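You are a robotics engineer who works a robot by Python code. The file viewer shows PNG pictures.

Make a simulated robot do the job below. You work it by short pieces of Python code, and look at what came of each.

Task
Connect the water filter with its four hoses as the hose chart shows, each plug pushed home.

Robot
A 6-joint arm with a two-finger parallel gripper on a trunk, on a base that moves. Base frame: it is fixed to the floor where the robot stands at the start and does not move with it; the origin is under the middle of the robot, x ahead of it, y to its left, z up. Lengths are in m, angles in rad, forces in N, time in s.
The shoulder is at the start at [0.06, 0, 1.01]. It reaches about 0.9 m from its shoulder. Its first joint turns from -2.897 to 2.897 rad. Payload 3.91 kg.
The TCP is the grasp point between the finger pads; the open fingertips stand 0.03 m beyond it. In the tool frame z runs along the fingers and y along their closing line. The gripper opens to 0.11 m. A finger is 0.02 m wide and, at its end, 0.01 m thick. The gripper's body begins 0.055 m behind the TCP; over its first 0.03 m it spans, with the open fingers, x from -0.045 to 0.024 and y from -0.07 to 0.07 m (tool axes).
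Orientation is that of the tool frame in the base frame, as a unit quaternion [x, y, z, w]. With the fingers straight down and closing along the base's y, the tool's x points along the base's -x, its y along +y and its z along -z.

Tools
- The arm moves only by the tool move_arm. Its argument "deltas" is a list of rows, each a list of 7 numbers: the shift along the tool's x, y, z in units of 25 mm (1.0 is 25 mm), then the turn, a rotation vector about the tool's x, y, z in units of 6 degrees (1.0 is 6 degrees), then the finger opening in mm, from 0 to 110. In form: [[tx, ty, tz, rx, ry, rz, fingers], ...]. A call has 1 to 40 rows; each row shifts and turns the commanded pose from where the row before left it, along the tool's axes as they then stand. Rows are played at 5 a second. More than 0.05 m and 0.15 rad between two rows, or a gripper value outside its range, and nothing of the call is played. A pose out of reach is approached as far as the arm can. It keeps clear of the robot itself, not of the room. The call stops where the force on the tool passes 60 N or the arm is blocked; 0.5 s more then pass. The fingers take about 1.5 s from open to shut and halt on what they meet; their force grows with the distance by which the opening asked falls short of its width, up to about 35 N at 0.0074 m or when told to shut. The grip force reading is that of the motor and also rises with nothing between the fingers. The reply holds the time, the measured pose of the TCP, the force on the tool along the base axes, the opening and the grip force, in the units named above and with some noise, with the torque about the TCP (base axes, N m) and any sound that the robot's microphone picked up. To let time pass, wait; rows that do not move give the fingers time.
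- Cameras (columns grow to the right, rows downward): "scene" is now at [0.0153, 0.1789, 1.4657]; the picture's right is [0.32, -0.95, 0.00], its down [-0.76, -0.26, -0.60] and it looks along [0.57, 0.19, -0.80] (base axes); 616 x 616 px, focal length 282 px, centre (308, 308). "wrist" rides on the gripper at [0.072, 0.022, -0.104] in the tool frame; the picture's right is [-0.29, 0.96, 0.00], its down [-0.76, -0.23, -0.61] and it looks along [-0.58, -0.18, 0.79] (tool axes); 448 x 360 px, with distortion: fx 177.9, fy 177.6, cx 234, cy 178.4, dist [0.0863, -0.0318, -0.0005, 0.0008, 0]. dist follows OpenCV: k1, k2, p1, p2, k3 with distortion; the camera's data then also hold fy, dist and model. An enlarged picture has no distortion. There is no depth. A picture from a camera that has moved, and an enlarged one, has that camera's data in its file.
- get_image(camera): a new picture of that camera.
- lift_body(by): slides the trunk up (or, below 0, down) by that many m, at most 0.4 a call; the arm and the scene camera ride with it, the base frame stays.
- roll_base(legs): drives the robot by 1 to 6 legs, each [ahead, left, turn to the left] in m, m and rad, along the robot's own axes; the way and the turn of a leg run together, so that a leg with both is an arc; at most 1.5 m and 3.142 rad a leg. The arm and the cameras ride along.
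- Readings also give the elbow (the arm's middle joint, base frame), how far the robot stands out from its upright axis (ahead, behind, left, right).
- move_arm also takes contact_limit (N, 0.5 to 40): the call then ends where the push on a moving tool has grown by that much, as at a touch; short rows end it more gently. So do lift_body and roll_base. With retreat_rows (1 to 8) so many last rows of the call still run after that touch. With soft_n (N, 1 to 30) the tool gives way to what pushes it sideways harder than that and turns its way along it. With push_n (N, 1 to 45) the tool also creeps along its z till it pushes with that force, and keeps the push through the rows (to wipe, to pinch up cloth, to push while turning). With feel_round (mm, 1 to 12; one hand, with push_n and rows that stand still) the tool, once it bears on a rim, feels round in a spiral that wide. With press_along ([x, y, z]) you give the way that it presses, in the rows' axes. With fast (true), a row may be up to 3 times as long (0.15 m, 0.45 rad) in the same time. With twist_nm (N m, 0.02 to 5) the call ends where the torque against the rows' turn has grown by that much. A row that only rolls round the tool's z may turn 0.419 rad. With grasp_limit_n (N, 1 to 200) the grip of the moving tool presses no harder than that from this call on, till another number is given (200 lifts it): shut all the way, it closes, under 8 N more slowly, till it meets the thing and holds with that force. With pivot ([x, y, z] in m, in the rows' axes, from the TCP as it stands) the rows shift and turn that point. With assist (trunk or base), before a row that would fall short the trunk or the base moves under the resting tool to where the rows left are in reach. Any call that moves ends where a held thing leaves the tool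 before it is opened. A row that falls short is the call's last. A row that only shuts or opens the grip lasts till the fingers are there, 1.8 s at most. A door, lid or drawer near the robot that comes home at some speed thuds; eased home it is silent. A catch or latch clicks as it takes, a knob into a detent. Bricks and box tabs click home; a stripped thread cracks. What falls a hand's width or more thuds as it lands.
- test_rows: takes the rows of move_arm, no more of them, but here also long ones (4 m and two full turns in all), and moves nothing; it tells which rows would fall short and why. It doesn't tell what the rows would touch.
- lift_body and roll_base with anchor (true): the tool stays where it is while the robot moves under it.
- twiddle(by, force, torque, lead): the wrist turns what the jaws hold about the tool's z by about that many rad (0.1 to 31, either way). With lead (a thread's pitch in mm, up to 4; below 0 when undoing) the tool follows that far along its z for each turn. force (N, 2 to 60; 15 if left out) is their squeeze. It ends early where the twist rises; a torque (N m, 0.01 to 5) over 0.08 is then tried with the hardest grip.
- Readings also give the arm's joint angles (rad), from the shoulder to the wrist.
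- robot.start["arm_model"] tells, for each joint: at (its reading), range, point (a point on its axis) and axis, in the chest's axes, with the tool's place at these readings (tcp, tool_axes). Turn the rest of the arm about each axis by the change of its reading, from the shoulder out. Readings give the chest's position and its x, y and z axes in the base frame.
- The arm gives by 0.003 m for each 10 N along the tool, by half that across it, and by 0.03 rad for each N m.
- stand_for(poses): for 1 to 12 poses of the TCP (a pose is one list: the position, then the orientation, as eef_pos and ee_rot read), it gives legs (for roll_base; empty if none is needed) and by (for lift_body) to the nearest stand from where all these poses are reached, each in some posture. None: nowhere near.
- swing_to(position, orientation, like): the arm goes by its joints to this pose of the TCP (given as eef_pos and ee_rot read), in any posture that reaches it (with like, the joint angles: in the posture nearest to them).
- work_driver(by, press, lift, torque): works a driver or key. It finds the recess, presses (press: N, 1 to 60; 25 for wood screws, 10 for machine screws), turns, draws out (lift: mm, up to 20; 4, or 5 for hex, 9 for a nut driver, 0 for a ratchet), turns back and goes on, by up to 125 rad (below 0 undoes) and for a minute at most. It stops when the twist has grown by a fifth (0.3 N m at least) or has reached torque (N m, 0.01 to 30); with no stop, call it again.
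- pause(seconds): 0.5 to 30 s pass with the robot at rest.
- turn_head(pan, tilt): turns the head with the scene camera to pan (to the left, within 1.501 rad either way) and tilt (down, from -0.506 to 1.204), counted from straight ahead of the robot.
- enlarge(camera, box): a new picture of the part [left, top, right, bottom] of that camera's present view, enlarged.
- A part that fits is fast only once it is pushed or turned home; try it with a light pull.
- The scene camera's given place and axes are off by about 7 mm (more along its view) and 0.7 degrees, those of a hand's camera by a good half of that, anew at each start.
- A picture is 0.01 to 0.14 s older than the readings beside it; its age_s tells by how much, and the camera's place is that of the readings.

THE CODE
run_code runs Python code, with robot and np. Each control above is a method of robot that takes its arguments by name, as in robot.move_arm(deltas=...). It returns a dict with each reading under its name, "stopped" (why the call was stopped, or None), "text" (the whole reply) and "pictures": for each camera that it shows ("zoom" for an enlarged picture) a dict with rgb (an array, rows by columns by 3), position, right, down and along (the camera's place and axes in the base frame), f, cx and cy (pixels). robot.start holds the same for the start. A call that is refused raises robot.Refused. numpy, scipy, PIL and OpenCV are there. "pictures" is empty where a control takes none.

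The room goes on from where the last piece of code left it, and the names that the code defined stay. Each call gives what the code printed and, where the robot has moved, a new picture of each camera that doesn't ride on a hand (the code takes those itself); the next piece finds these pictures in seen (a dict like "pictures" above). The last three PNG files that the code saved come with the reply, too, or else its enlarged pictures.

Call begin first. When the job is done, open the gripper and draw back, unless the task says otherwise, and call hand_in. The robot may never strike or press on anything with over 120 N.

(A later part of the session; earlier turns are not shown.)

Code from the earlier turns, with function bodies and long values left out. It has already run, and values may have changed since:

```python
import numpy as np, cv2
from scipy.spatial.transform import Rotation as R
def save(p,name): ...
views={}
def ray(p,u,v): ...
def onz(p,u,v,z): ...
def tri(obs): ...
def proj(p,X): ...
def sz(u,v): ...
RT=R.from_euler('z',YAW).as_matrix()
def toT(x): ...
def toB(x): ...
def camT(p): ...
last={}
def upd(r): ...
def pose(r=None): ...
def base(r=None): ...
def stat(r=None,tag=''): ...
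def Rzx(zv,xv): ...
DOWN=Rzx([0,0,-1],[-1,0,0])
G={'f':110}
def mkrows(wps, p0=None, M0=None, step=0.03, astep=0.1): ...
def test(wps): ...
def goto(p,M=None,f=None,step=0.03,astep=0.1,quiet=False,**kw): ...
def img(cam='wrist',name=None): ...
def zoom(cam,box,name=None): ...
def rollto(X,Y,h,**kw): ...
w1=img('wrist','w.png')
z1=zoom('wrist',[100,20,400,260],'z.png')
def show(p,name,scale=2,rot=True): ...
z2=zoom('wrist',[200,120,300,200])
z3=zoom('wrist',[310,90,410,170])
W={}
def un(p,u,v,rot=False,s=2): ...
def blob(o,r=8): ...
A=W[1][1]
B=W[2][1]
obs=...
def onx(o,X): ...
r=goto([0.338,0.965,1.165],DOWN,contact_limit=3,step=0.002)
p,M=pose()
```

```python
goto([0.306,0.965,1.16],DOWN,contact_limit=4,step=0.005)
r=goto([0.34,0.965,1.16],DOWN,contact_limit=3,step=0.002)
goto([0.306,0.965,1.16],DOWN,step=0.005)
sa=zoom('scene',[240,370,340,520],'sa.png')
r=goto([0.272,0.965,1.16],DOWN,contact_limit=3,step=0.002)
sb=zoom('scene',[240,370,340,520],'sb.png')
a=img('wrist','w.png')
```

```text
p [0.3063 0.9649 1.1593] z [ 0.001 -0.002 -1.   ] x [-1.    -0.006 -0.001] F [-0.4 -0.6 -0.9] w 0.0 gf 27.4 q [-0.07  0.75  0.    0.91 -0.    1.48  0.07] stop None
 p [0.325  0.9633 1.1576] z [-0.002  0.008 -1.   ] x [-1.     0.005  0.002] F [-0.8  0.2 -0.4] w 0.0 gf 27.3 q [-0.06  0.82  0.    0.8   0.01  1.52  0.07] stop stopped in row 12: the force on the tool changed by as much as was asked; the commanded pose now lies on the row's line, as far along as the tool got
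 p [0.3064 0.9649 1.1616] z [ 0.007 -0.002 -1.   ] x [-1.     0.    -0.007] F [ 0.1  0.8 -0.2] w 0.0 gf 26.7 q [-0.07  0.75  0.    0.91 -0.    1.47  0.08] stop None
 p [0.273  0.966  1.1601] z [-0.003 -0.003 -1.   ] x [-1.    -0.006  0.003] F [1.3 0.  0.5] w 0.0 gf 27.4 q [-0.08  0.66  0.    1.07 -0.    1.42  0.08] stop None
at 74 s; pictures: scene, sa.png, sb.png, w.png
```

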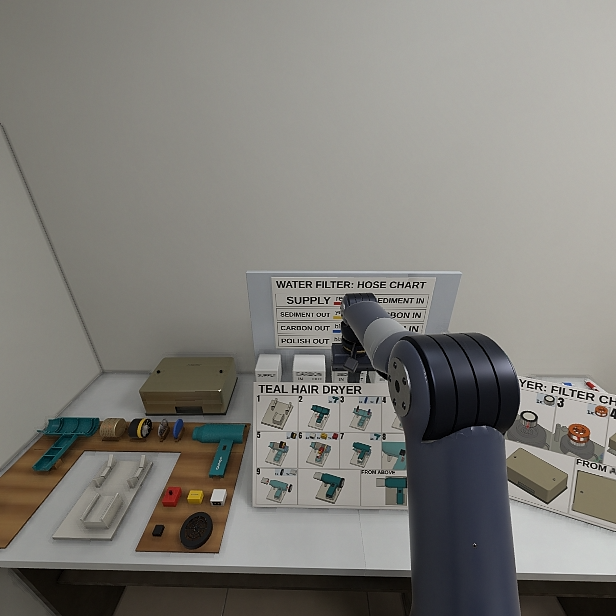

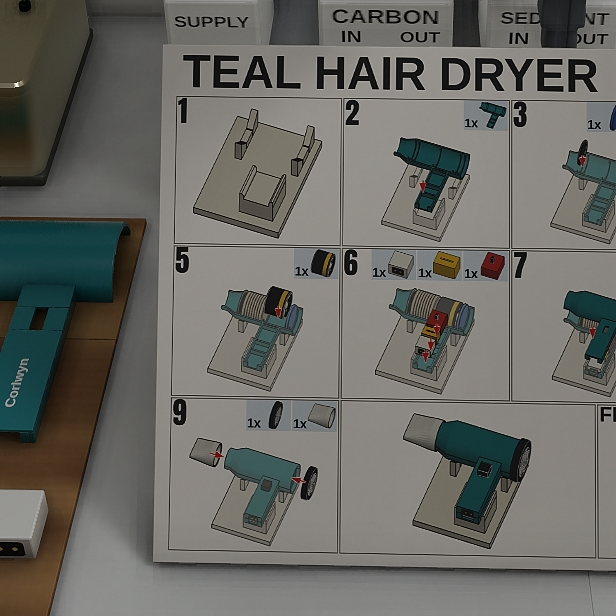

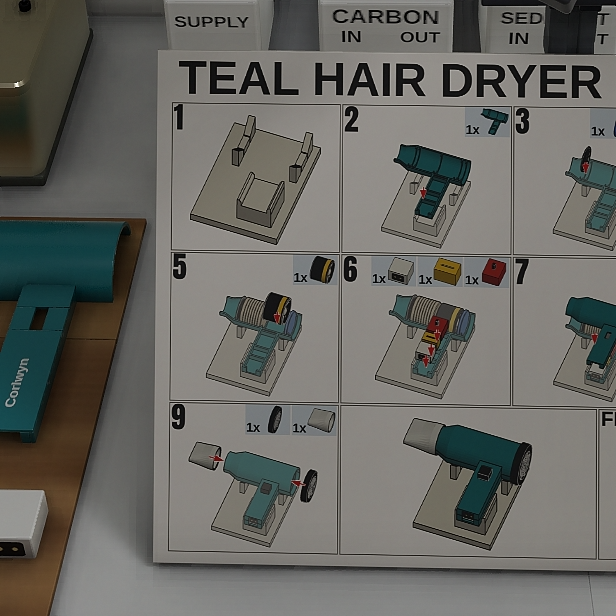

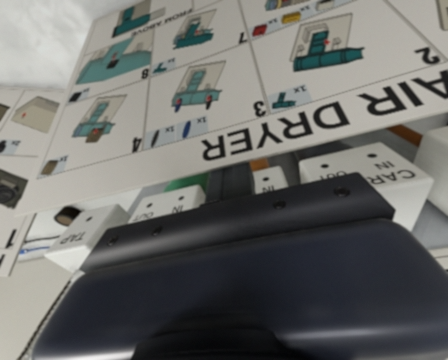

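```python
goto([0.306,0.965,1.16],DOWN,step=0.003)
goto([0.306,0.965,1.23],DOWN,step=0.015)
goto([0.20,0.965,1.25],DOWN)
sc=zoom('scene',[240,370,340,520],'sc.png')
print('diff to before',np.abs(sc['rgb'][60:].astype(int)-sa['rgb'][60:]).mean(), np.abs(sb['rgb'][60:].astype(int)-sa['rgb'][60:]).mean())
v10=camT(views[10])
for nm,(u,v) in dict(cfrontL=(201,180),cfrontR=(616,158),backL=(215,116),cord=(341,131),dryer=(290,162),sinkL=(396,125),sinkFL=(420,155),sinkFR=(502,152),brush=(544,154),back=(400,109)).items():
    print(nm,onz(v10,u,v,0.9))
cur=img('scene')
for nm,(u,v) in dict(corner=(103,371),boxBL=(141,397),boxFL=(146,416),boxFR=(224,414),boardBL=(52,418),signBL=(252,507),tableL=(0,462)).items():
    print(nm,onz(cur,u,v,0.895))
```

```text
p [0.3052 0.9646 1.1604] z [ 0.005  0.003 -1.   ] x [-1.     0.005 -0.005] F [-0.2  0.2 -0.7] w 0.0 gf 27.4 q [-0.07  0.75  0.    0.91  0.    1.47  0.08] stop None
 p [0.3094 0.9644 1.2291] z [ 0.003  0.005 -1.   ] x [-1.     0.005 -0.003] F [ 0.  -0.2  1.1] w 0.0 gf 27.3 q [-0.07  0.74  0.    0.73  0.    1.67  0.08] stop None
 p [0.1987 0.9646 1.2495] z [-0.003 -0.003 -1.   ] x [-1.    -0.002  0.003] F [-0.  -0.4 -0.5] w 0.0 gf 27.2 q [-0.09  0.41  0.    1.16 -0.    1.57  0.09] stop None
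diff to before 3.379554797720265 14.256144110685478
cfrontL [-1.3192 -0.8117  0.9   ]
cfrontR [-1.3238  0.9963  0.9   ]
backL [-2.0363 -0.8264  0.9   ]
cord [-1.7526 -0.1644  0.9   ]
dryer [-1.4377 -0.4461  0.9   ]
sinkL [-1.8014  0.1392  0.9   ]
sinkFL [-1.4442  0.1412  0.9   ]
sinkFR [-1.4345  0.525   0.9   ]
brush [-1.395   0.7032  0.9   ]
back [-2.0375  0.2352  0.9   ]
corner [0.6538 1.9311 0.895 ]
boxBL [0.5069 1.693  0.895 ]
boxFL [0.4185 1.6278 0.895 ]
boxFR [0.4298 1.3669 0.895 ]
boardBL [0.4069 1.938  0.895 ]
signBL [0.1358 1.216  0.895 ]
tableL [0.2481 1.9546 0.895 ]
at 79 s; pictures: scene, sc.png
```

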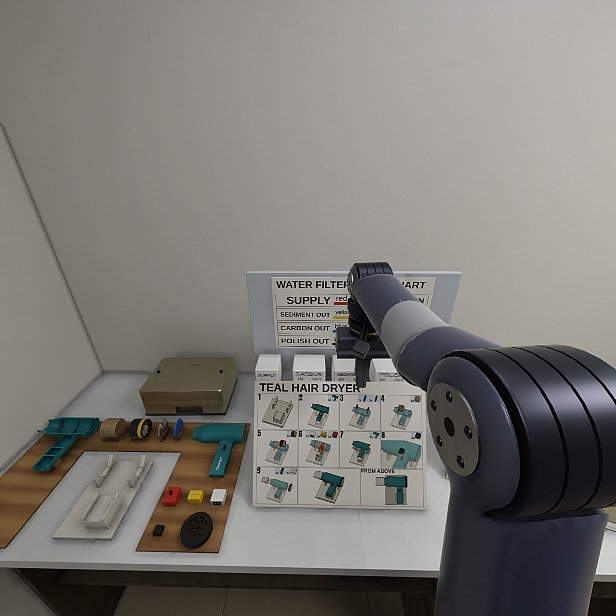

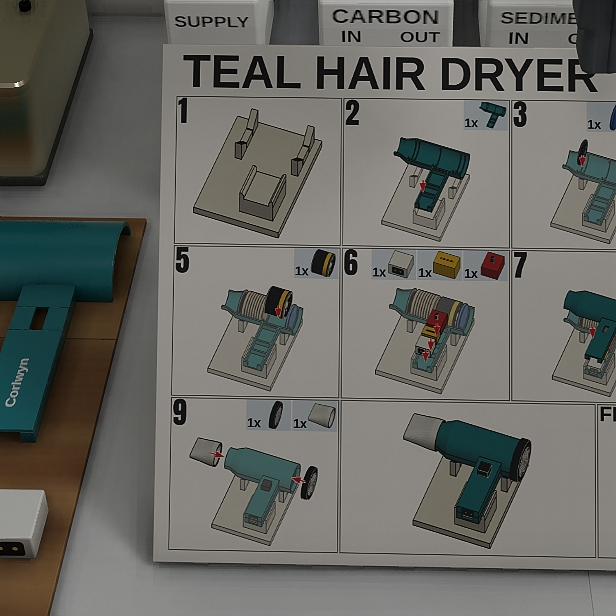

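```python
ref_scene=cur
def Rz(a): return R.from_euler('z',a,degrees=True).as_matrix()
def Ry(a): return R.from_euler('y',a,degrees=True).as_matrix()
def Rx(a): return R.from_euler('x',a,degrees=True).as_matrix()
def avgpose(n=4):
    ps=[];qs=[]
    for i in range(n):
        r=robot.get_image(camera='wrist'); p=camT(r['pictures']['wrist'])
        ps.append(p['position']); qs.append(np.stack([p['right'],p['down'],p['along']],1))
    return np.array(ps),qs
r=robot.get_image(camera='wrist'); print(r.keys())
ps,qs=avgpose(6); print(ps.std(0), np.array([R.from_matrix(qs[0].T@q).as_rotvec() for q in qs]).std(0))
CAL=[]
def calshot():
    shots=[]
    for box in ([130,0,270,112],[230,0,370,112],[150,90,290,202],[220,80,360,192]):
        shots.append(zoom('wrist',box))
    upd(robot.pause(seconds=0.5))
    CAL.append((shots,pose()))
goto([0.15,1.0,1.22],DOWN,f=110); calshot()
goto([0.17,1.02,1.22],Rz(70)@DOWN); calshot()
goto([0.17,0.98,1.22],Rz(-70)@DOWN); calshot()
show(CAL[-1][0][2],'z.png',rot=False)
```

```text
dict_keys(['stopped', 'text', 'taken', 'pictures'])
[0. 0. 0.] [0. 0. 0.]
 p [0.1502 1.0003 1.2229] z [-0.001 -0.002 -1.   ] x [-1.    -0.002  0.001] F [ 0.2 -0.5  0.5] w 0.071 gf 1.9 q [-0.18  0.3   0.    1.39 -0.    1.46  0.19] stop None
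 p [0.1686 1.0212 1.2194] z [-0.006 -0.    -1.   ] x [-0.342 -0.94   0.002] F [ 0.6 -0.1  1. ] w 0.1099 gf 0.1 q [-0.22  0.36  0.    1.31  0.    1.47 -0.99] stop None
 p [0.1698 0.9799 1.2185] z [-0.001 -0.004 -1.   ] x [-0.341  0.94  -0.003] F [ 0.5  0.2 -0.1] w 0.1099 gf 0.0 q [-0.13  0.35  0.    1.34 -0.    1.46  1.36] stop None
at 91 s; pictures: scene, z.png
```

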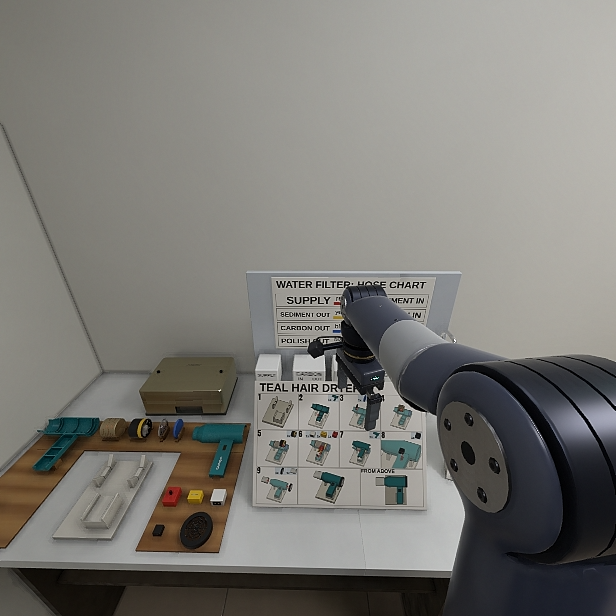

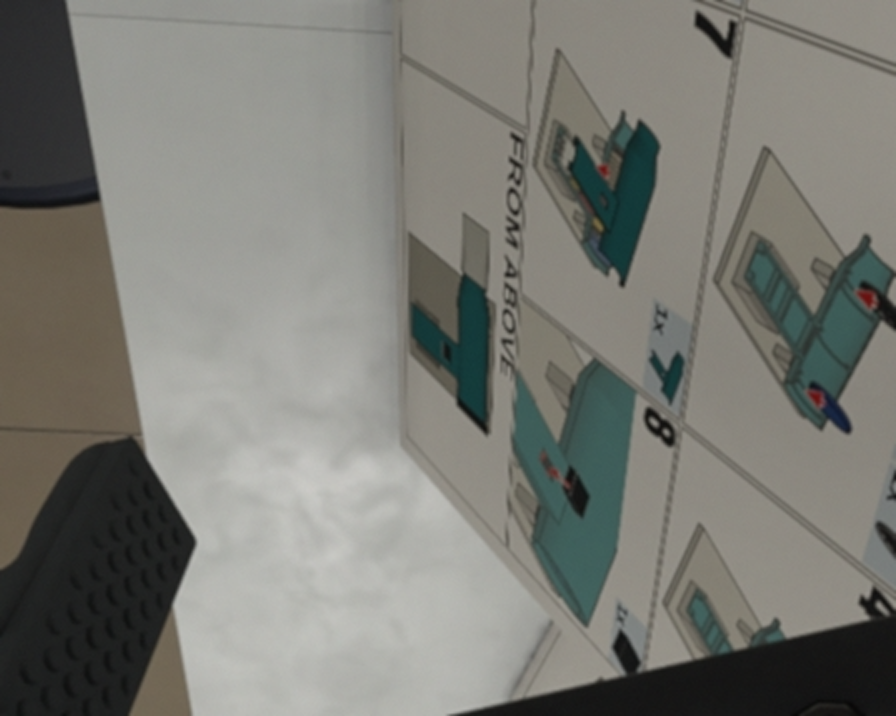

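```python
goto([0.12,1.0,1.24],DOWN)
goto([0.12,1.0,1.17],Ry(-30)@DOWN); calshot()
goto([0.12,1.03,1.17],Rx(25)@Ry(-20)@DOWN); calshot()
goto([0.12,0.97,1.17],Rx(-25)@Ry(-20)@DOWN); calshot()
goto([0.08,1.0,1.12],Ry(-10)@DOWN); calshot()
goto([0.10,1.0,1.22],DOWN)
for shots,(p,M) in CAL:
    c=shots[0]; Rc=np.stack([c['right'],c['down'],c['along']],1)
    print(M.T@(c['position']-p), R.from_matrix(M.T@Rc).as_rotvec())
```

```text
p [0.121  0.9982 1.2411] z [ 0.     0.006 -1.   ] x [-1.  0. -0.] F [-1.   0.2  0.3] w 0.1099 gf 0.0 q [-0.19  0.21  0.    1.44  0.01  1.49  0.2 ] stop None
 p [0.1203 1.0012 1.1697] z [ 0.499 -0.003 -0.866] x [-0.866 -0.007 -0.499] F [-0.2 -0.   0.7] w 0.1099 gf 0.1 q [-0.28  0.04  0.    1.93 -0.23  0.68  0.43] stop None
 p [0.1212 1.0302 1.1703] z [ 0.351  0.4   -0.847] x [-0.937  0.147 -0.318] F [ 0.9 -0.5 -0.7] w 0.1099 gf 0.2 q [-0.08  0.1   0.    1.88  0.53  0.81 -0.14] stop None
 p [0.1202 0.9692 1.1692] z [ 0.339 -0.399 -0.852] x [-0.941 -0.143 -0.307] F [-0.5 -0.5  0.8] w 0.1099 gf 0.0 q [-0.39  0.17  0.    1.8  -0.6   1.08  0.59] stop None
 p [0.0785 0.9997 1.1185] z [ 0.173  0.001 -0.985] x [-0.985 -0.004 -0.173] F [-0.4  0.7 -1.1] w 0.1099 gf 0.0 q [-0.25  0.14  0.    1.92 -0.05  0.92  0.28] stop None
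 p [0.1022 1.0023 1.2198] z [-0.002 -0.001 -1.   ] x [-1.     0.005  0.002] F [ 1.   0.9 -0.3] w 0.1099 gf 0.1 q [-0.22  0.18  0.    1.54  0.    1.43  0.23] stop None
[ 0.0741  0.0219 -0.1045] [-0.4503 -0.6044  1.7889]
[ 0.0725  0.0201 -0.1048] [-0.4534 -0.6048  1.7885]
[ 0.0715  0.0232 -0.1045] [-0.4452 -0.6068  1.7908]
[ 0.0719  0.0234 -0.1036] [-0.4486 -0.6096  1.7902]
[ 0.073   0.0237 -0.1043] [-0.4472 -0.6092  1.791 ]
[ 0.0715  0.0233 -0.1039] [-0.4507 -0.6066  1.7874]
[ 0.0715  0.0227 -0.1043] [-0.4515 -0.6065  1.7942]
at 104 s; pictures: scene, 112_zoom.png, 113_zoom.png, 114_zoom.png
```

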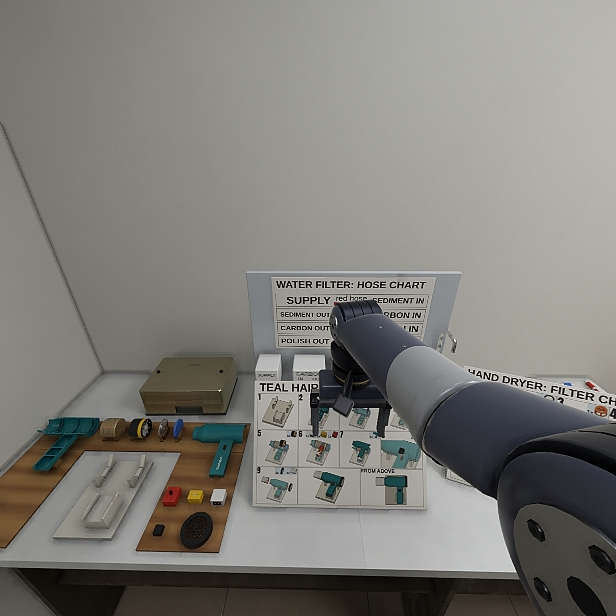

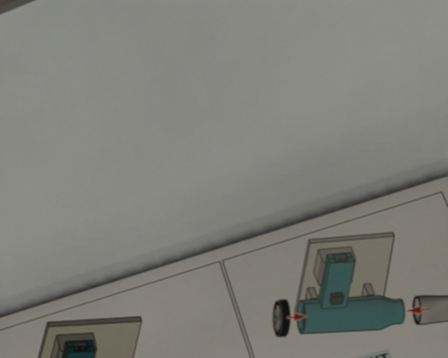

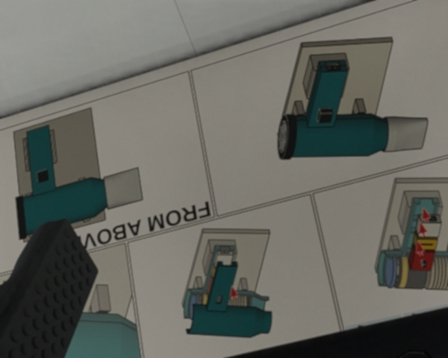

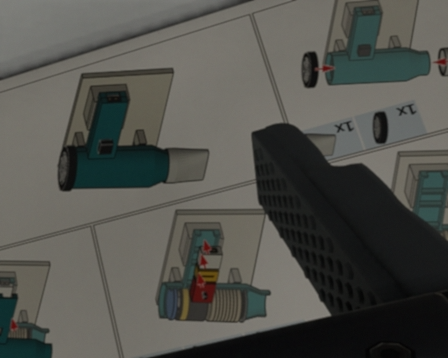

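```python
from scipy.optimize import least_squares
def projN(p,X):
    d=X-p['position']; z=d@p['along']
    return np.stack([p['cx']+p['f']*(d@p['right'])/z, p['cy']+p.get('fy',p['f'])*(d@p['down'])/z],-1),z
S0=np.array([0.1215,1.21,0.897]); Su=np.array([0,-1.,0]); Sv=np.array([0.5,0,0.866]); res=0.0005
gu,gv=np.meshgrid(np.arange(0,0.42,res),np.arange(0,0.30,res))
GX=S0+gu[...,None]*Su+gv[...,None]*Sv
def rect(p,GX):
    uv,z=projN(p,GX); uv=uv.astype(np.float32)
    g=cv2.cvtColor(p['rgb'],cv2.COLOR_RGB2GRAY)
    o=cv2.remap(g,uv[...,0],uv[...,1],cv2.INTER_LINEAR)
    m=(uv[...,0]>2)&(uv[...,0]<g.shape[1]-3)&(uv[...,1]>2)&(uv[...,1]<g.shape[0]-3)&(z>0)
    return o,m
RECT=[]
for i,(shots,_) in enumerate(CAL):
    o=np.zeros(gu.shape,np.uint8);m=np.zeros(gu.shape,bool)
    for s in shots:
        a,b=rect(s,GX); o[b]=a[b]; m|=b
    RECT.append((cv2.GaussianBlur(o,(0,0),1.5),m))
M_=[];h=22;sr=24
for i in range(len(CAL)):
  for j in range(i+1,len(CAL)):
    (a,ma),(b,mb)=RECT[i],RECT[j]; n=0
    for y in range(h+sr,a.shape[0]-h-sr,24):
      for x in range(h+sr,a.shape[1]-h-sr,24):
        if not ma[y-h:y+h+1,x-h:x+h+1].all() or not mb[y-h-10:y+h+11,x-h-10:x+h+11].all(): continue
        t=a[y-h:y+h+1,x-h:x+h+1]
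        gx,gy=np.gradient(t.astype(float)); ev=np.linalg.eigvalsh([[np.mean(gx*gx),np.mean(gx*gy)],[np.mean(gx*gy),np.mean(gy*gy)]])
        if ev[0]<4: continue
        c=cv2.matchTemplate(b[y-h-sr:y+h+sr+1,x-h-sr:x+h+sr+1],t,cv2.TM_CCOEFF_NORMED)
        yy,xx=np.unravel_index(c.argmax(),c.shape)
        if c.max()<0.93 or min(yy,xx)==0 or max(yy,xx)==2*sr: continue
        dx=0.5*(c[yy,xx-1]-c[yy,xx+1])/(c[yy,xx-1]-2*c[yy,xx]+c[yy,xx+1]); dy=0.5*(c[yy-1,xx]-c[yy+1,xx])/(c[yy-1,xx]-2*c[yy,xx]+c[yy+1,xx])
        Xa=S0+x*res*Su+y*res*Sv; Xb=S0+(x+xx-sr+dx)*res*Su+(y+yy-sr+dy)*res*Sv
        M_.append((i,j,Xa,Xb)); n+=1
    print((i,j,n),end='')
cams=[(s[0]['position'],np.stack([s[0]['right'],s[0]['down'],s[0]['along']],1)) for s,_ in CAL]
I=np.array([m[0] for m in M_]);J=np.array([m[1] for m in M_])
da=np.array([cams[m[0]][1].T@(m[2]-cams[m[0]][0]) for m in M_]); db=np.array([cams[m[1]][1].T@(m[3]-cams[m[1]][0]) for m in M_])
def resid(x,free,sp=0.0005,sa=0.002):
    dR=R.from_rotvec(x[3:6]).as_matrix()
    P=[];Q=[]
    for k,(p,Rc) in enumerate(cams):
        e=x[9+6*k:15+6*k] if free else np.zeros(6)
        P.append(p+Rc@x[:3]+e[:3]); Q.append(R.from_rotvec(e[3:]).as_matrix()@Rc@dR)
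    P=np.array(P);Q=np.array(Q)
    n=R.from_rotvec([0,x[6],x[7]]).as_matrix()@np.cross(Su,Sv); c=S0+0.21*Su+0.15*Sv+x[8]*n
    def hit(I,d):
        D=np.einsum('nij,nj->ni',Q[I],d); return P[I]+D*(((c-P[I])@n)/(D@n))[:,None]
    e=hit(I,da)-hit(J,db)
    r=np.concatenate([e@Su,e@Sv])/0.0004
    if free: r=np.concatenate([r,(x[9:].reshape(-1,6)/([sp]*3+[sa]*3)).ravel()*3])
    return np.concatenate([r,x[:3]/0.004,x[3:6]/0.007])
for free in (False,True):
    s=least_squares(resid,np.zeros(9+(6*len(cams) if free else 0)),args=(free,),loss='soft_l1',x_scale=0.001)
    print('\nfree',free,s.x[:9],'median resid mm',np.median(np.abs(s.fun[:2*len(I)]))*0.4, 'before',np.median(np.abs(resid(s.x*0,free)[:2*len(I)]))*0.4)
    if free: print(s.x[9:].reshape(-1,6))
    else: sfix=s
```

```text
(0, 1, 155)(0, 2, 137)(0, 3, 137)(0, 4, 106)(0, 5, 93)(0, 6, 81)(1, 2, 126)(1, 3, 152)(1, 4, 123)(1, 5, 72)(1, 6, 74)(2, 3, 133)(2, 4, 64)(2, 5, 100)(2, 6, 63)(3, 4, 100)(3, 5, 95)(3, 6, 67)(4, 5, 17)(4, 6, 56)(5, 6, 59)
free False [ 0.0012  0.0024 -0.0064 -0.0025 -0.0043  0.0086  0.0019 -0.0119  0.0032] median resid mm 0.33872014472907663 before 1.7485579786064038

free True [ 0.0012  0.0039 -0.0059  0.002  -0.0061  0.0081  0.0025 -0.0103  0.0039] median resid mm 0.05974581364334908 before 1.7485579786064038
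[[ 0.0014  0.0001  0.0001 -0.0001  0.0014 -0.0008]
 [-0.0011  0.     -0.0004 -0.     -0.0005  0.0002]
 [ 0.      0.0001  0.     -0.0004 -0.0001  0.0001]
 [-0.     -0.0002 -0.0001  0.0016  0.0002 -0.0001]
 [ 0.0002 -0.     -0.0008  0.0013 -0.0009  0.0001]
 [-0.0007 -0.      0.0002 -0.0002  0.0006 -0.0008]
 [ 0.     -0.      0.0002 -0.0007 -0.0006  0.0011]]
at 104 s; pictures: none, as the robot has not moved
```

```python
import time
t0=time.time()
L=[]
for i in range(8):
    upd(robot.pause(seconds=0.5)); p,M=pose()
    c=img('wrist'); Rc=np.stack([c['right'],c['down'],c['along']],1)
    L.append(np.r_[p,R.from_matrix(DOWN.T@M).as_rotvec(),c['position'],R.from_matrix(Rc).as_rotvec(),M.T@(c['position']-p),R.from_matrix(M.T@Rc).as_rotvec(),last['joint angles']])
L=np.array(L); print(L.std(0)*1000); print(L.mean(0)); print(L[:,6:9]); print(time.time()-t0)
```

```text
[0.0242 0.0419 0.0331 0.     0.     0.     0.0286 0.0165 0.     0.0615
 0.0725 0.153  0.0317 0.0493 0.0331 0.1417 0.0742 0.0217 0.     0.
 0.     0.     0.     0.     0.    ]
[ 0.1028  1.0022  1.2204  0.0005  0.0019  0.0047  0.0311  1.0252  1.3246
  2.0667  1.5282  0.5138  0.072   0.0226 -0.1041 -0.4491 -0.6049  1.7888
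 -0.216   0.178   0.      1.536   0.      1.428   0.229 ]
[[0.0312 1.0252 1.3246]
 [0.0311 1.0252 1.3246]
 [0.0311 1.0252 1.3246]
 [0.0311 1.0252 1.3246]
 [0.0311 1.0252 1.3246]
 [0.0311 1.0252 1.3246]
 [0.0311 1.0252 1.3246]
 [0.0311 1.0252 1.3246]]
5.596206903457642
at 108 s; pictures: scene
```

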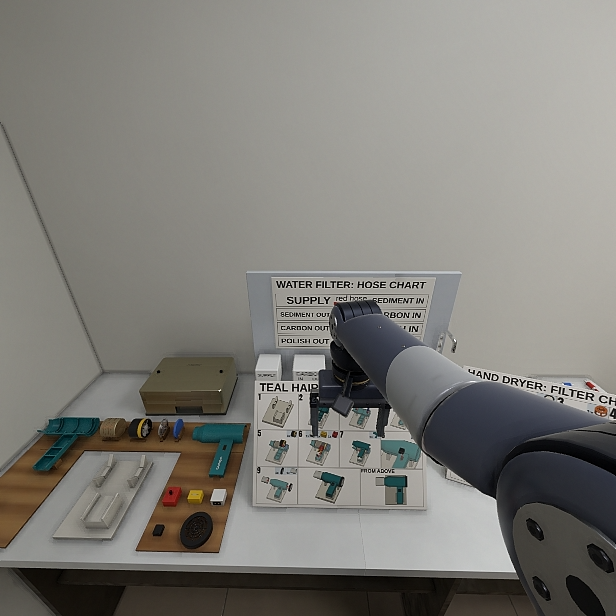

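```python
CAL=[]
def settle(s=0.7): return upd(robot.pause(seconds=s))
def calshot():
    settle(1.0)
    shots=[zoom('wrist',box) for box in ([130,0,270,112],[230,0,370,112],[150,90,290,202],[220,80,360,192])]
    CAL.append((shots,pose()))
for p,M,shot in [([0.15,1.0,1.22],DOWN,1),([0.17,1.02,1.22],Rz(80)@DOWN,1),([0.17,1.02,1.22],Rz(40)@DOWN,1),([0.17,0.98,1.22],Rz(-80)@DOWN,1),([0.12,1.0,1.24],DOWN,0),
   ([0.12,1.0,1.17],Ry(-30)@DOWN,1),([0.12,1.03,1.17],Rx(25)@Ry(-20)@DOWN,1),([0.12,0.97,1.17],Rx(-25)@Ry(-20)@DOWN,1),([0.12,1.0,1.14],Ry(-10)@DOWN,1),([0.10,1.0,1.22],DOWN,0)]:
    goto(p,M,quiet=True)
    if shot: calshot()
RECT=[]
for i,(shots,_) in enumerate(CAL):
    o=np.zeros(gu.shape,np.uint8);m=np.zeros(gu.shape,bool)
    for s in shots:
        a,b=rect(s,GX); o[b]=a[b]; m|=b
    RECT.append((cv2.GaussianBlur(o,(0,0),1.5),m))
M_=[];h=22;sr=24
for i in range(len(CAL)):
  for j in range(i+1,len(CAL)):
    (a,ma),(b,mb)=RECT[i],RECT[j]
    for y in range(h+sr,a.shape[0]-h-sr,24):
      for x in range(h+sr,a.shape[1]-h-sr,24):
        if not ma[y-h:y+h+1,x-h:x+h+1].all() or not mb[y-h-10:y+h+11,x-h-10:x+h+11].all(): continue
        t=a[y-h:y+h+1,x-h:x+h+1]
        gx,gy=np.gradient(t.astype(float)); ev=np.linalg.eigvalsh([[np.mean(gx*gx),np.mean(gx*gy)],[np.mean(gx*gy),np.mean(gy*gy)]])
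        if ev[0]<4: continue
        c=cv2.matchTemplate(b[y-h-sr:y+h+sr+1,x-h-sr:x+h+sr+1],t,cv2.TM_CCOEFF_NORMED)
        yy,xx=np.unravel_index(c.argmax(),c.shape)
        if c.max()<0.93 or min(yy,xx)==0 or max(yy,xx)==2*sr: continue
        dx=0.5*(c[yy,xx-1]-c[yy,xx+1])/(c[yy,xx-1]-2*c[yy,xx]+c[yy,xx+1]); dy=0.5*(c[yy-1,xx]-c[yy+1,xx])/(c[yy-1,xx]-2*c[yy,xx]+c[yy+1,xx])
        M_.append((i,j,S0+x*res*Su+y*res*Sv,S0+(x+xx-sr+dx)*res*Su+(y+yy-sr+dy)*res*Sv))
cams=[(s[0]['position'],np.stack([s[0]['right'],s[0]['down'],s[0]['along']],1)) for s,_ in CAL]
I=np.array([m[0] for m in M_]);J=np.array([m[1] for m in M_])
da=np.array([cams[m[0]][1].T@(m[2]-cams[m[0]][0]) for m in M_]); db=np.array([cams[m[1]][1].T@(m[3]-cams[m[1]][0]) for m in M_])
for free in (False,True):
    s=least_squares(resid,np.zeros(9+(6*len(cams) if free else 0)),args=(free,),loss='soft_l1',x_scale=0.001)
    print('free',free,s.x[:9],'median resid mm',np.median(np.abs(s.fun[:2*len(I)]))*0.4)
    if free: print(s.x[9:].reshape(-1,6)); sfree=s
    else: sfix=s
for shots,(p,M) in CAL:
    c=shots[0]; Rc=np.stack([c['right'],c['down'],c['along']],1)
    print(M.T@(c['position']-p), R.from_matrix(M.T@Rc).as_rotvec())
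save(np.zeros((8,8,3),np.uint8),'n.png')
```

```text
free False [ 0.0015  0.0043 -0.0048  0.0063 -0.0048  0.0048 -0.0018 -0.0039  0.0026] median resid mm 0.4230796976055773
free True [ 0.0016  0.0025 -0.005   0.0009 -0.0061  0.0082  0.0019 -0.0124  0.0024] median resid mm 0.05166429229702729
[[-0.0002  0.0001 -0.0001  0.0009  0.0014  0.0015]
 [ 0.0003 -0.0002  0.0002  0.0002 -0.0002  0.0004]
 [-0.0002  0.0007 -0.0001 -0.0007 -0.     -0.0014]
 [-0.     -0.0001 -0.0001 -0.0001  0.0002 -0.0018]
 [ 0.0003 -0.0011 -0.0011  0.0001 -0.0006  0.0003]
 [-0.0001 -0.0001  0.     -0.0001 -0.     -0.0001]
 [ 0.      0.0001  0.0003  0.0009  0.0001  0.0001]
 [ 0.      0.0008  0.0001 -0.0005 -0.0002  0.0001]]
[ 0.0711  0.0226 -0.1045] [-0.4495 -0.6082  1.7908]
[ 0.0727  0.0223 -0.1046] [-0.4493 -0.6055  1.7912]
[ 0.0714  0.0211 -0.1045] [-0.45   -0.605   1.7904]
[ 0.0744  0.024  -0.105 ] [-0.4517 -0.606   1.7892]
[ 0.0715  0.0246 -0.1041] [-0.453  -0.6071  1.7894]
[ 0.0723  0.0228 -0.1044] [-0.4511 -0.6049  1.7885]
[ 0.0726  0.0246 -0.1042] [-0.4499 -0.6094  1.7872]
[ 0.0722  0.0216 -0.1047] [-0.449  -0.6051  1.7917]
at 138 s; pictures: scene, n.png
```

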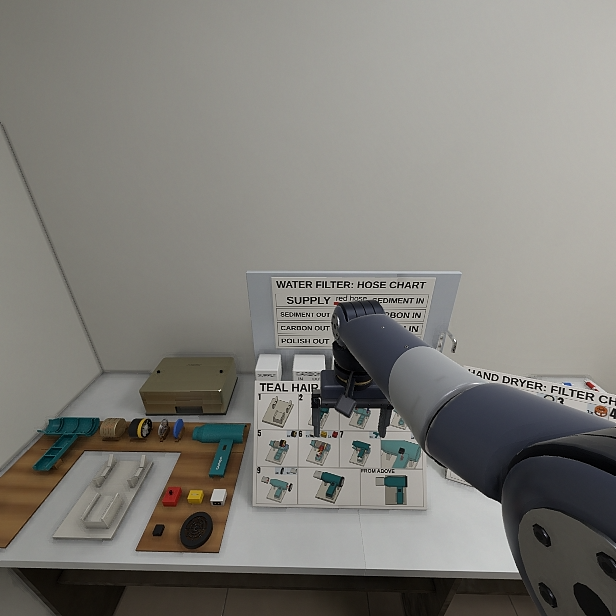

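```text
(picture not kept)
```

```python
dP=np.array([0.0014,0.0031,-0.0054]); dRc=R.from_rotvec([0.0015,-0.006,0.008]).as_matrix()
cP0=np.array([0.0723,0.0228,-0.1044]); cR0=R.from_rotvec([-0.4503,-0.6063,1.7898]).as_matrix()
cP=cP0+cR0@dP; cR=cR0@dRc
print(cP)
def fixw(q,fuse=True):
    q=dict(q); Rc=np.stack([q['right'],q['down'],q['along']],1); Rc=R.from_matrix(Rc).as_matrix(); P=q['position']
    if fuse:
        p,M=pose(); P2=p+M@cP0; R2=M@cR0
        if np.linalg.norm(P2-P)<0.005:
            P=0.6*P+0.4*P2; Rc=Rc@R.from_rotvec(0.3*R.from_matrix(Rc.T@R2).as_rotvec()).as_matrix()
    P=P+Rc@dP; Rc=Rc@dRc
    q['position']=P; q['right'],q['down'],q['along']=Rc.T
    q['M']=Rc@cR.T; q['p']=P-q['M']@cP
    return q
def img(cam='wrist',name=None):
    p=camT(robot.get_image(camera=cam)['pictures'][cam])
    if cam=='wrist': p=fixw(p)
    if name: save(p,name)
    return p
def zoom(cam,box,name=None):
    p=camT(robot.enlarge(camera=cam,box=[int(b) for b in box])['pictures']['zoom'])
    if cam=='wrist': p=fixw(p)
    if name: save(p,name)
    return p
def intool(q):
    q=dict(q); q['position']=cP; q['right'],q['down'],q['along']=cR.T; return q
def mark(p,Xs,name,scale=2,rot=False,col=(255,0,0)):
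    a=cv2.resize(p['rgb'],None,fx=scale,fy=scale,interpolation=cv2.INTER_CUBIC).copy()
    for X in Xs:
        u,v=(proj(p,X)+0.5)*scale-0.5
        if abs(u)<1e4 and abs(v)<1e4: cv2.drawMarker(a,(int(round(u)),int(round(v))),col,cv2.MARKER_CROSS,9,1)
    if rot: a=np.ascontiguousarray(a[::-1,::-1])
    save(a,name)
settle()
z=zoom('wrist',[130,90,350,240])
mark(intool(z),[[x,y,zz] for x in (-0.01,0.01) for y in (-0.055,0.055) for zz in (0.03,0)],'z.png')
# sign edges from calibrated views
n=R.from_rotvec([0,0.002,-0.0114]).as_matrix()@np.cross(Su,Sv); c=S0+0.21*Su+0.15*Sv+0.003*n
print(n,c)
w=img('wrist'); show(w,'w.png',rot=False)
```

```text
[ 0.0727  0.0244 -0.1106]
[-0.8649  0.0099  0.5017] [0.1939 1.     1.0284]
at 139 s; pictures: scene, z.png, w.png
```

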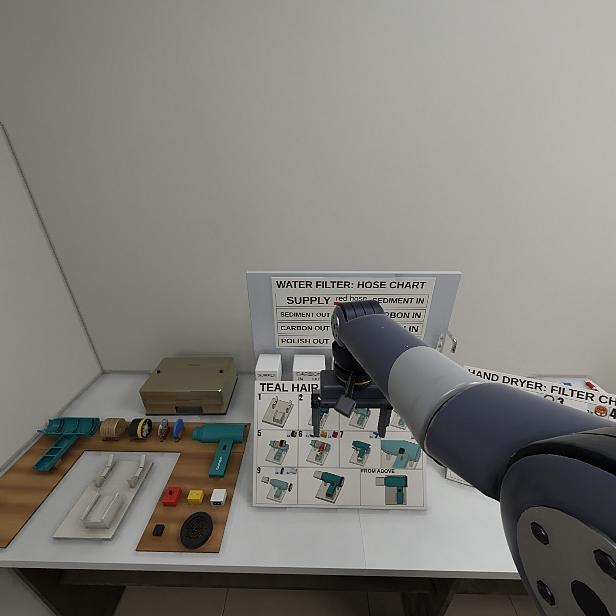

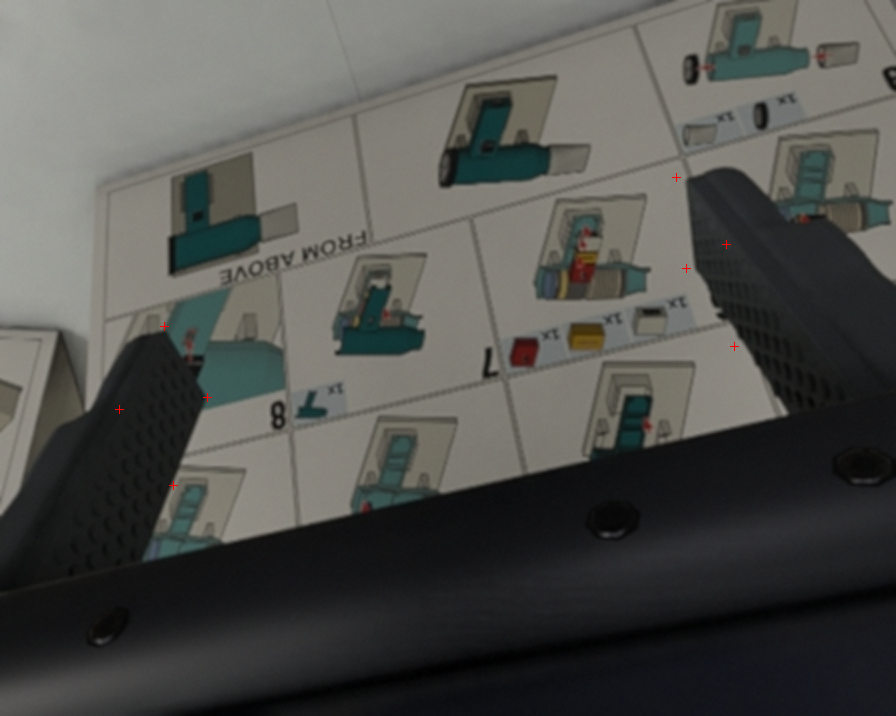

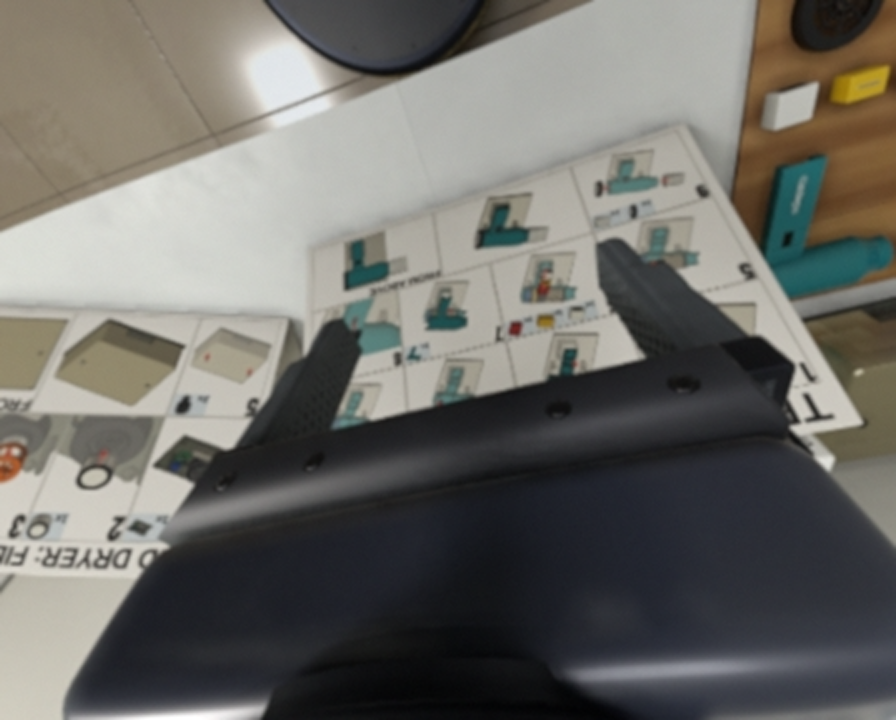

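```python
def onplane(o,c,n):
    a,d=ray(*o); return a+d*((c-a)@n)/(d@n)
for nm,uv in dict(BL=(686,124),BR=(307,248),TL=(863,424)).items(): print(nm,onplane(un(w,*uv),c,n))
signc,signn=c.copy(),n.copy()
goto([0.05,0.97,1.25],DOWN)
rollto(-0.66,0.1,1.57)
robot.turn_head(pan=1.5,tilt=0.6)
settle()
k1=img('scene','k1.png')
```

```text
BL [0.1267 1.2137 0.9084]
BR [0.1207 0.7938 0.9062]
TL [0.2755 1.2112 1.1649]
 p [0.0507 0.9688 1.2493] z [-0.001  0.004 -1.   ] x [-1.     0.     0.001] F [ 0.4  0.  -0.6] w 0.1099 gf 0.0 q [-0.14  0.01  0.    1.62  0.    1.51  0.15] stop None
base [-0.6725  0.0912  1.5516] None
at 151 s; pictures: scene, k1.png
```

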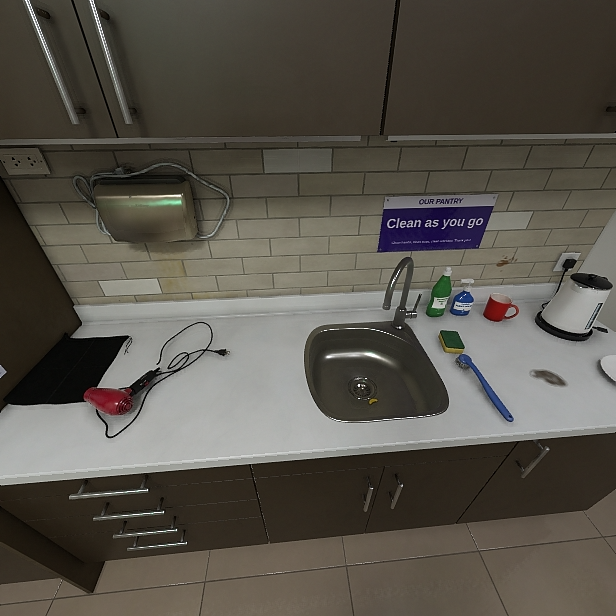

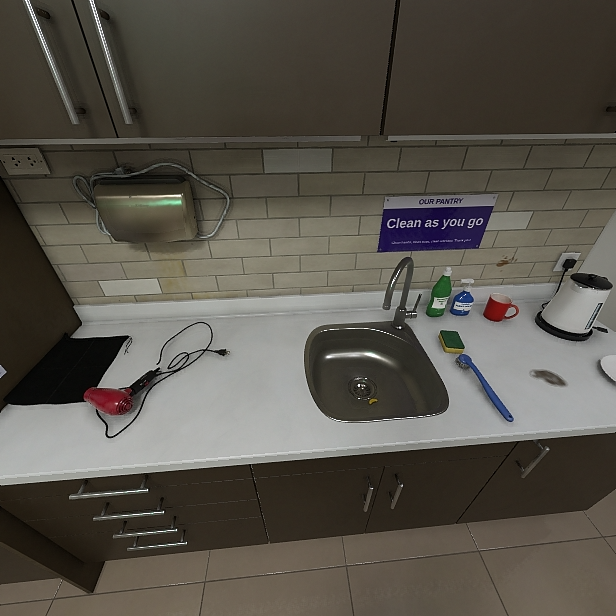

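```python
print('plug',tri([(k1,228,352),(v10,341,131)]),'brush',tri([(k1,512,420),(v10,544,154)]),'sinkFL',tri([(k1,330,419),(v10,420,154)]))
for z_ in (0.88,0.9):
  for nm,uv in dict(front1=(100,469),front2=(330,446),cord1=(108,438),cord2=(140,412),cord3=(150,388),cord4=(185,368),plug=(229,352),sinkL=(304,370),sinkFL=(322,410)).items(): print(z_,nm,onz(k1,*uv,z_))
print('cab',[onx((k1,250,137),X) for X in (-1.6,-1.7)], k1['position'])
def tiltR(a,sgn=1):
    a=np.radians(a); return Rzx([-np.sin(a),0,-np.cos(a)],[0,sgn,0])
for sg in (1,-1):
    M=tiltR(25,sg); p=np.array([0.122,1.003,0.9])-0.295*M[:,2]
    q=R.from_matrix(RT@M).as_quat()
    print(sg,p,robot.stand_for(poses=[list(toB(p))+list(q)])['text'])
```

```text
plug (array([-1.697 , -0.1749,  0.9187]), [0.0017, 0.0017]) brush (array([-1.3376,  0.6492,  0.9267]), [0.0019, 0.0019]) sinkFL (array([-1.4059,  0.1382,  0.9141]), [0.0163, 0.0163])
0.88 front1 [-1.3307 -0.4499  0.88  ]
0.88 front2 [-1.336   0.1433  0.88  ]
0.88 cord1 [-1.4165 -0.4706  0.88  ]
0.88 cord2 [-1.4952 -0.4148  0.88  ]
0.88 cord3 [-1.5871 -0.4181  0.88  ]
0.88 cord4 [-1.6682 -0.3266  0.88  ]
0.88 plug [-1.7373 -0.1816  0.88  ]
0.88 sinkL [-1.6192  0.0953  0.88  ]
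0.88 sinkFL [-1.4507  0.1368  0.88  ]
0.9 front1 [-1.3197 -0.4366  0.9   ]
0.9 front2 [-1.3249  0.1406  0.9   ]
0.9 cord1 [-1.4032 -0.4568  0.9   ]
0.9 cord2 [-1.4798 -0.4024  0.9   ]
0.9 cord3 [-1.5693 -0.4056  0.9   ]
0.9 cord4 [-1.6482 -0.3166  0.9   ]
0.9 plug [-1.7154 -0.1756  0.9   ]
0.9 sinkL [-1.6005  0.0939  0.9   ]
0.9 sinkFL [-1.4365  0.1343  0.9   ]
cab [array([-1.6   , -0.0108,  1.5875]), array([-1.7   , -0.019 ,  1.5821])] [-0.9225  0.0445  1.6241]
1 [0.2467 1.003  1.1674] legs: [[0.825, -0.525, 0.0]]
by: 0.0
-1 [0.2467 1.003  1.1674] legs: [[0.825, -0.525, 0.0]]
by: 0.0
at 151 s; pictures: scene
```

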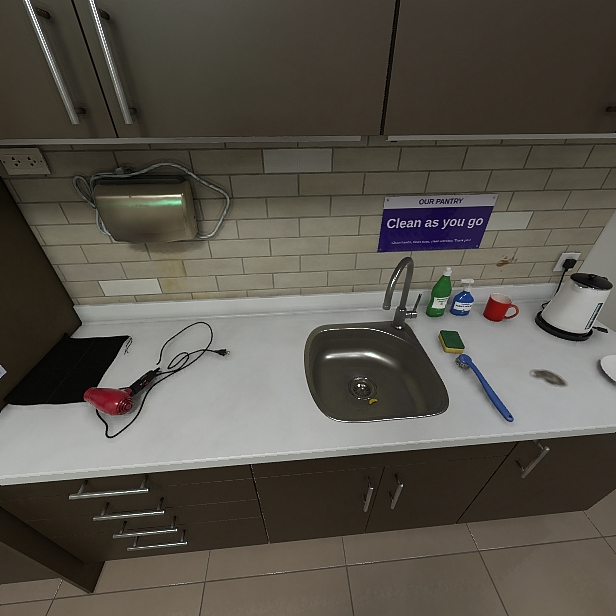

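```python
am=robot.start['arm_model']
AT=np.array(am['at']);PT=np.array(am['point']);AX=np.array(am['axis']);RG=np.array(am['range'])
def fk(q):
    Rm=np.eye(3);t=np.zeros(3);P=[]
    for i in range(7):
        P.append(Rm@PT[i]+t)
        if i==2: continue
        Ri=R.from_rotvec(AX[i]/np.linalg.norm(AX[i])*(q[i]-AT[i])).as_matrix()
        t=t+Rm@(PT[i]-Ri@PT[i]); Rm=Rm@Ri
    return Rm@np.array(am['tcp'])+t, Rm@np.array(am['tool_axes']).T, np.array(P)
def ik(p,M,b=None,cz=None,q0=None):
    b=base() if b is None else b; cz=last['chest position'][2] if cz is None else cz
    Rb=Rz(np.degrees(b[2])); o=np.array([b[0],b[1],cz])
    pc=Rb.T@(np.array(p)-o); Mc=Rb.T@M
    idx=[0,1,3,4,5,6]
    q0=np.array(last['joint angles'] if q0 is None else q0,float)
    def f(x):
        q=np.zeros(7);q[idx]=x; a,B_,_=fk(q); return np.r_[(a-pc)*5,R.from_matrix(B_.T@Mc).as_rotvec()]
    s=least_squares(f,np.clip(q0[idx],RG[idx,0]+1e-3,RG[idx,1]-1e-3),bounds=(RG[idx,0],RG[idx,1]))
    q=np.zeros(7);q[idx]=s.x; P=fk(q)[2]
    return q.round(2),round(float(np.linalg.norm(s.fun)),4),(Rb@P[3]+o).round(3),(Rb@P[5]+o).round(3)
robot.turn_head(pan=0,tilt=0.55)
b=base()
upd(robot.roll_base(legs=[[0.9,0,0],[0,0,float(-b[2])]]))
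rollto(-0.31,1.0,0)
SM=Rz(-0.8)@tiltR(10,1)
top=np.array([0.2735,1.003,1.164])
print(ik(top+0.012*SM[:,2],SM), ik(top-0.05*SM[:,2],SM))
goto([0.15,1.0,1.26],DOWN,f=50)
goto([0.15,1.0,1.26],SM)
goto(top-0.05*SM[:,2],SM)
settle(); w=img('wrist'); mark(w,[top+[0,y,0] for y in (-0.2,-0.1,-0.05,0,0.05)],'w.png')
```

```text
base [-0.3096  1.0006  0.0106] None
(array([0.01, 0.75, 0.  , 0.94, 0.  , 1.62, 1.59]), 0.0, array([-0.023,  1.001,  1.426]), array([0.307, 1.003, 1.354])) (array([0.01, 0.76, 0.  , 0.74, 0.  , 1.81, 1.59]), 0.0, array([-0.02 ,  1.001,  1.423]), array([0.318, 1.002, 1.415]))
 p [0.1503 0.9982 1.2592] z [-0.001 -0.002 -1.   ] x [-1.     0.     0.001] F [ 0.7 -0.5  0.7] w 0.0498 gf 0.2 q [ 0.01  0.26  0.    1.32 -0.    1.56 -0.  ] stop None
 p [0.1512 1.0019 1.2594] z [-0.174  0.003 -0.985] x [0.017 1.    0.   ] F [0.8 0.4 0.4] w 0.0498 gf 0.0 q [0.01 0.36 0.   1.21 0.   1.74 1.58] stop None
 p [0.283  1.0012 1.2155] z [-0.175  0.005 -0.985] x [0.014 1.    0.003] F [-0.8 -0.  -0.2] w 0.0498 gf 0.1 q [0.01 0.76 0.   0.74 0.   1.82 1.59] stop None
at 171 s; pictures: scene, w.png
```

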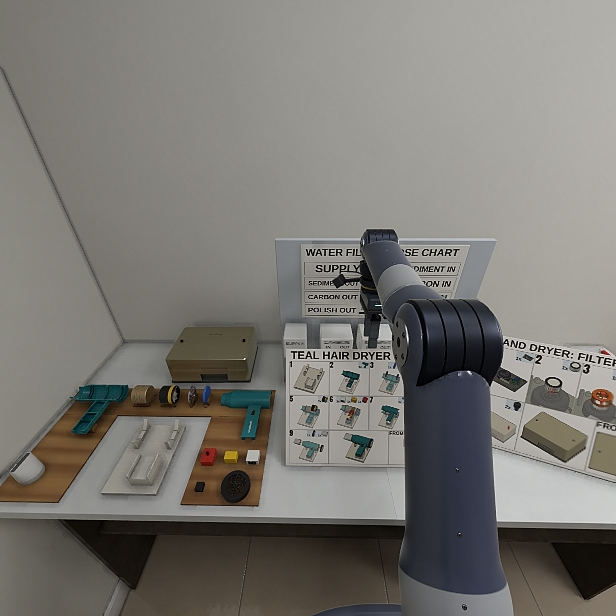

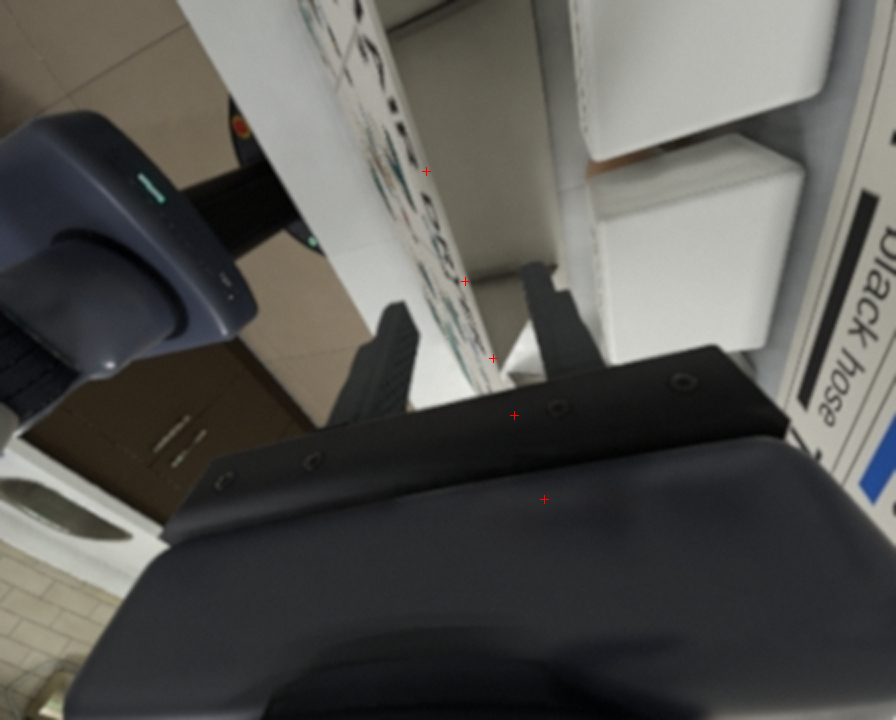

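```python
goto(top+0.010*SM[:,2],SM,step=0.008,contact_limit=4)
P0=np.array([0.124,1.003,0.901])
def arcpt(P0,a,rad=0.3025,yaw=-0.8): 
    a=np.radians(a); return P0+Rz(yaw)@np.array([np.sin(a),0,np.cos(a)])*rad
wps=[(arcpt(P0,a)+0.010*SM[:,2],SM,50) for a in np.linspace(29.6,9.8,11)[1:]]
upd(robot.move_arm(deltas=mkrows(wps,step=0.006),contact_limit=6)); stat()
settle(); w=img('wrist'); show(w,'w.png',rot=False)
```

```text
p [0.2707 1.0038 1.1531] z [-0.175  0.005 -0.985] x [0.014 1.    0.003] F [-0.6  0.  -0.2] w 0.0498 gf 0.1 q [0.   0.74 0.   0.96 0.   1.62 1.59] stop None
 p [0.1732 1.0031 1.1884] z [-0.173 -0.007 -0.985] x [ 0.013  1.    -0.01 ] F [-0.3 -0.2  0. ] w 0.0499 gf 0.3 q [ 0.    0.45  0.    1.3  -0.    1.56  1.59] stop None
at 179 s; pictures: scene, w.png
```

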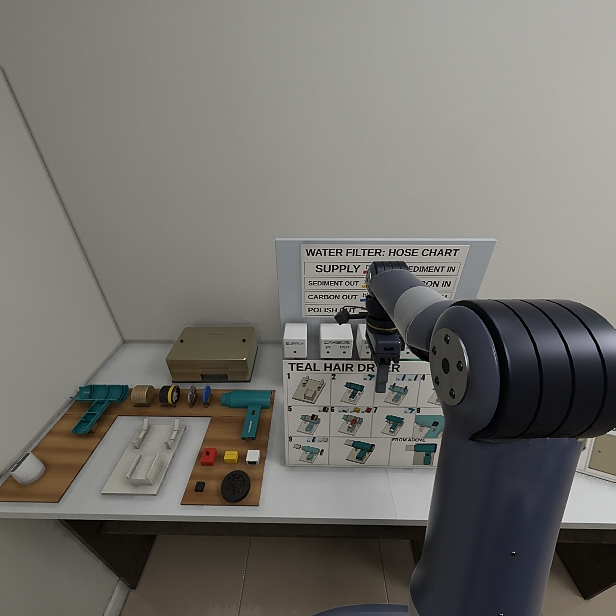

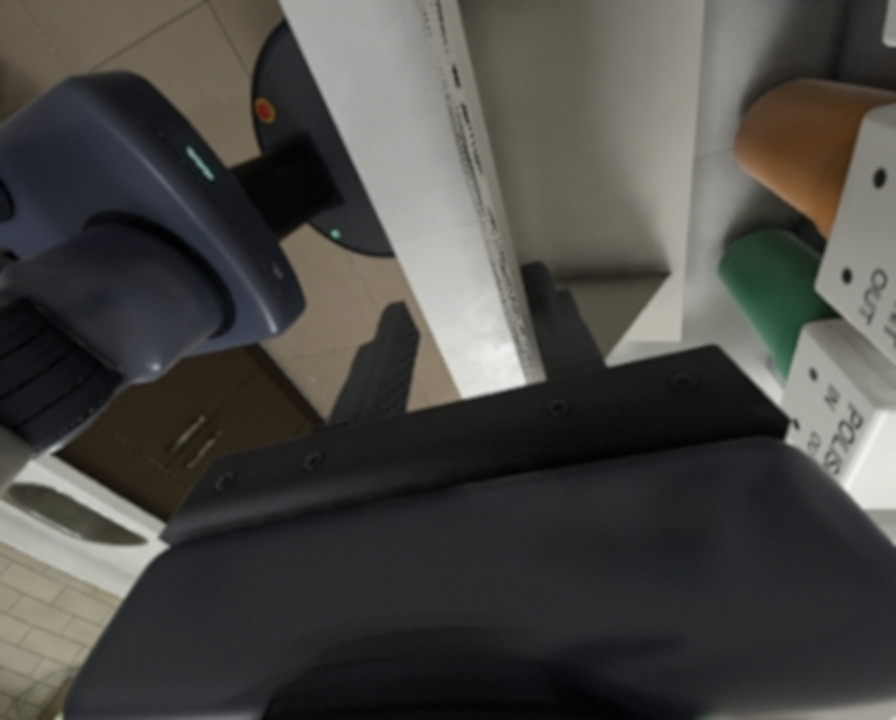

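```python
def grip(f,n=None,**kw):
    f0=last['gripper_width']*1000
    n=n or 1
    rows=[[0,0,0,0,0,0,float(x)] for x in np.linspace(f0,f,n+1)[1:]]
    G['f']=f
    return upd(robot.move_arm(deltas=rows+[rows[-1]]*2,**kw))
grip(0,10); stat()
p,M=pose(); sign_grasp=(p.copy(),M.copy())
goto(p+[0,0,0.03],SM,step=0.005)
settle(1.0); stat()
w=img('wrist'); show(w,'w.png',rot=False)
```

```text
p [0.1733 1.0028 1.1879] z [-0.176 -0.001 -0.984] x [ 0.014  1.    -0.003] F [ 0.6 -0.7 -0.1] w 0.0028 gf 35.3 q [0.   0.45 0.   1.3  0.   1.57 1.59] stop None
 p [0.1739 1.0014 1.2185] z [-0.174 -0.002 -0.985] x [ 0.014  1.    -0.004] F [-0.4 -0.6 -2.6] w 0.0028 gf 34.9 q [0.   0.44 0.   1.23 0.   1.65 1.59] stop None
 p [0.1738 1.0019 1.2185] z [-0.174 -0.002 -0.985] x [ 0.014  1.    -0.004] F [ 0.9  0.4 -2.9] w 0.0028 gf 35.3 q [0.   0.44 0.   1.23 0.   1.65 1.59] stop None
at 185 s; pictures: scene, w.png
```

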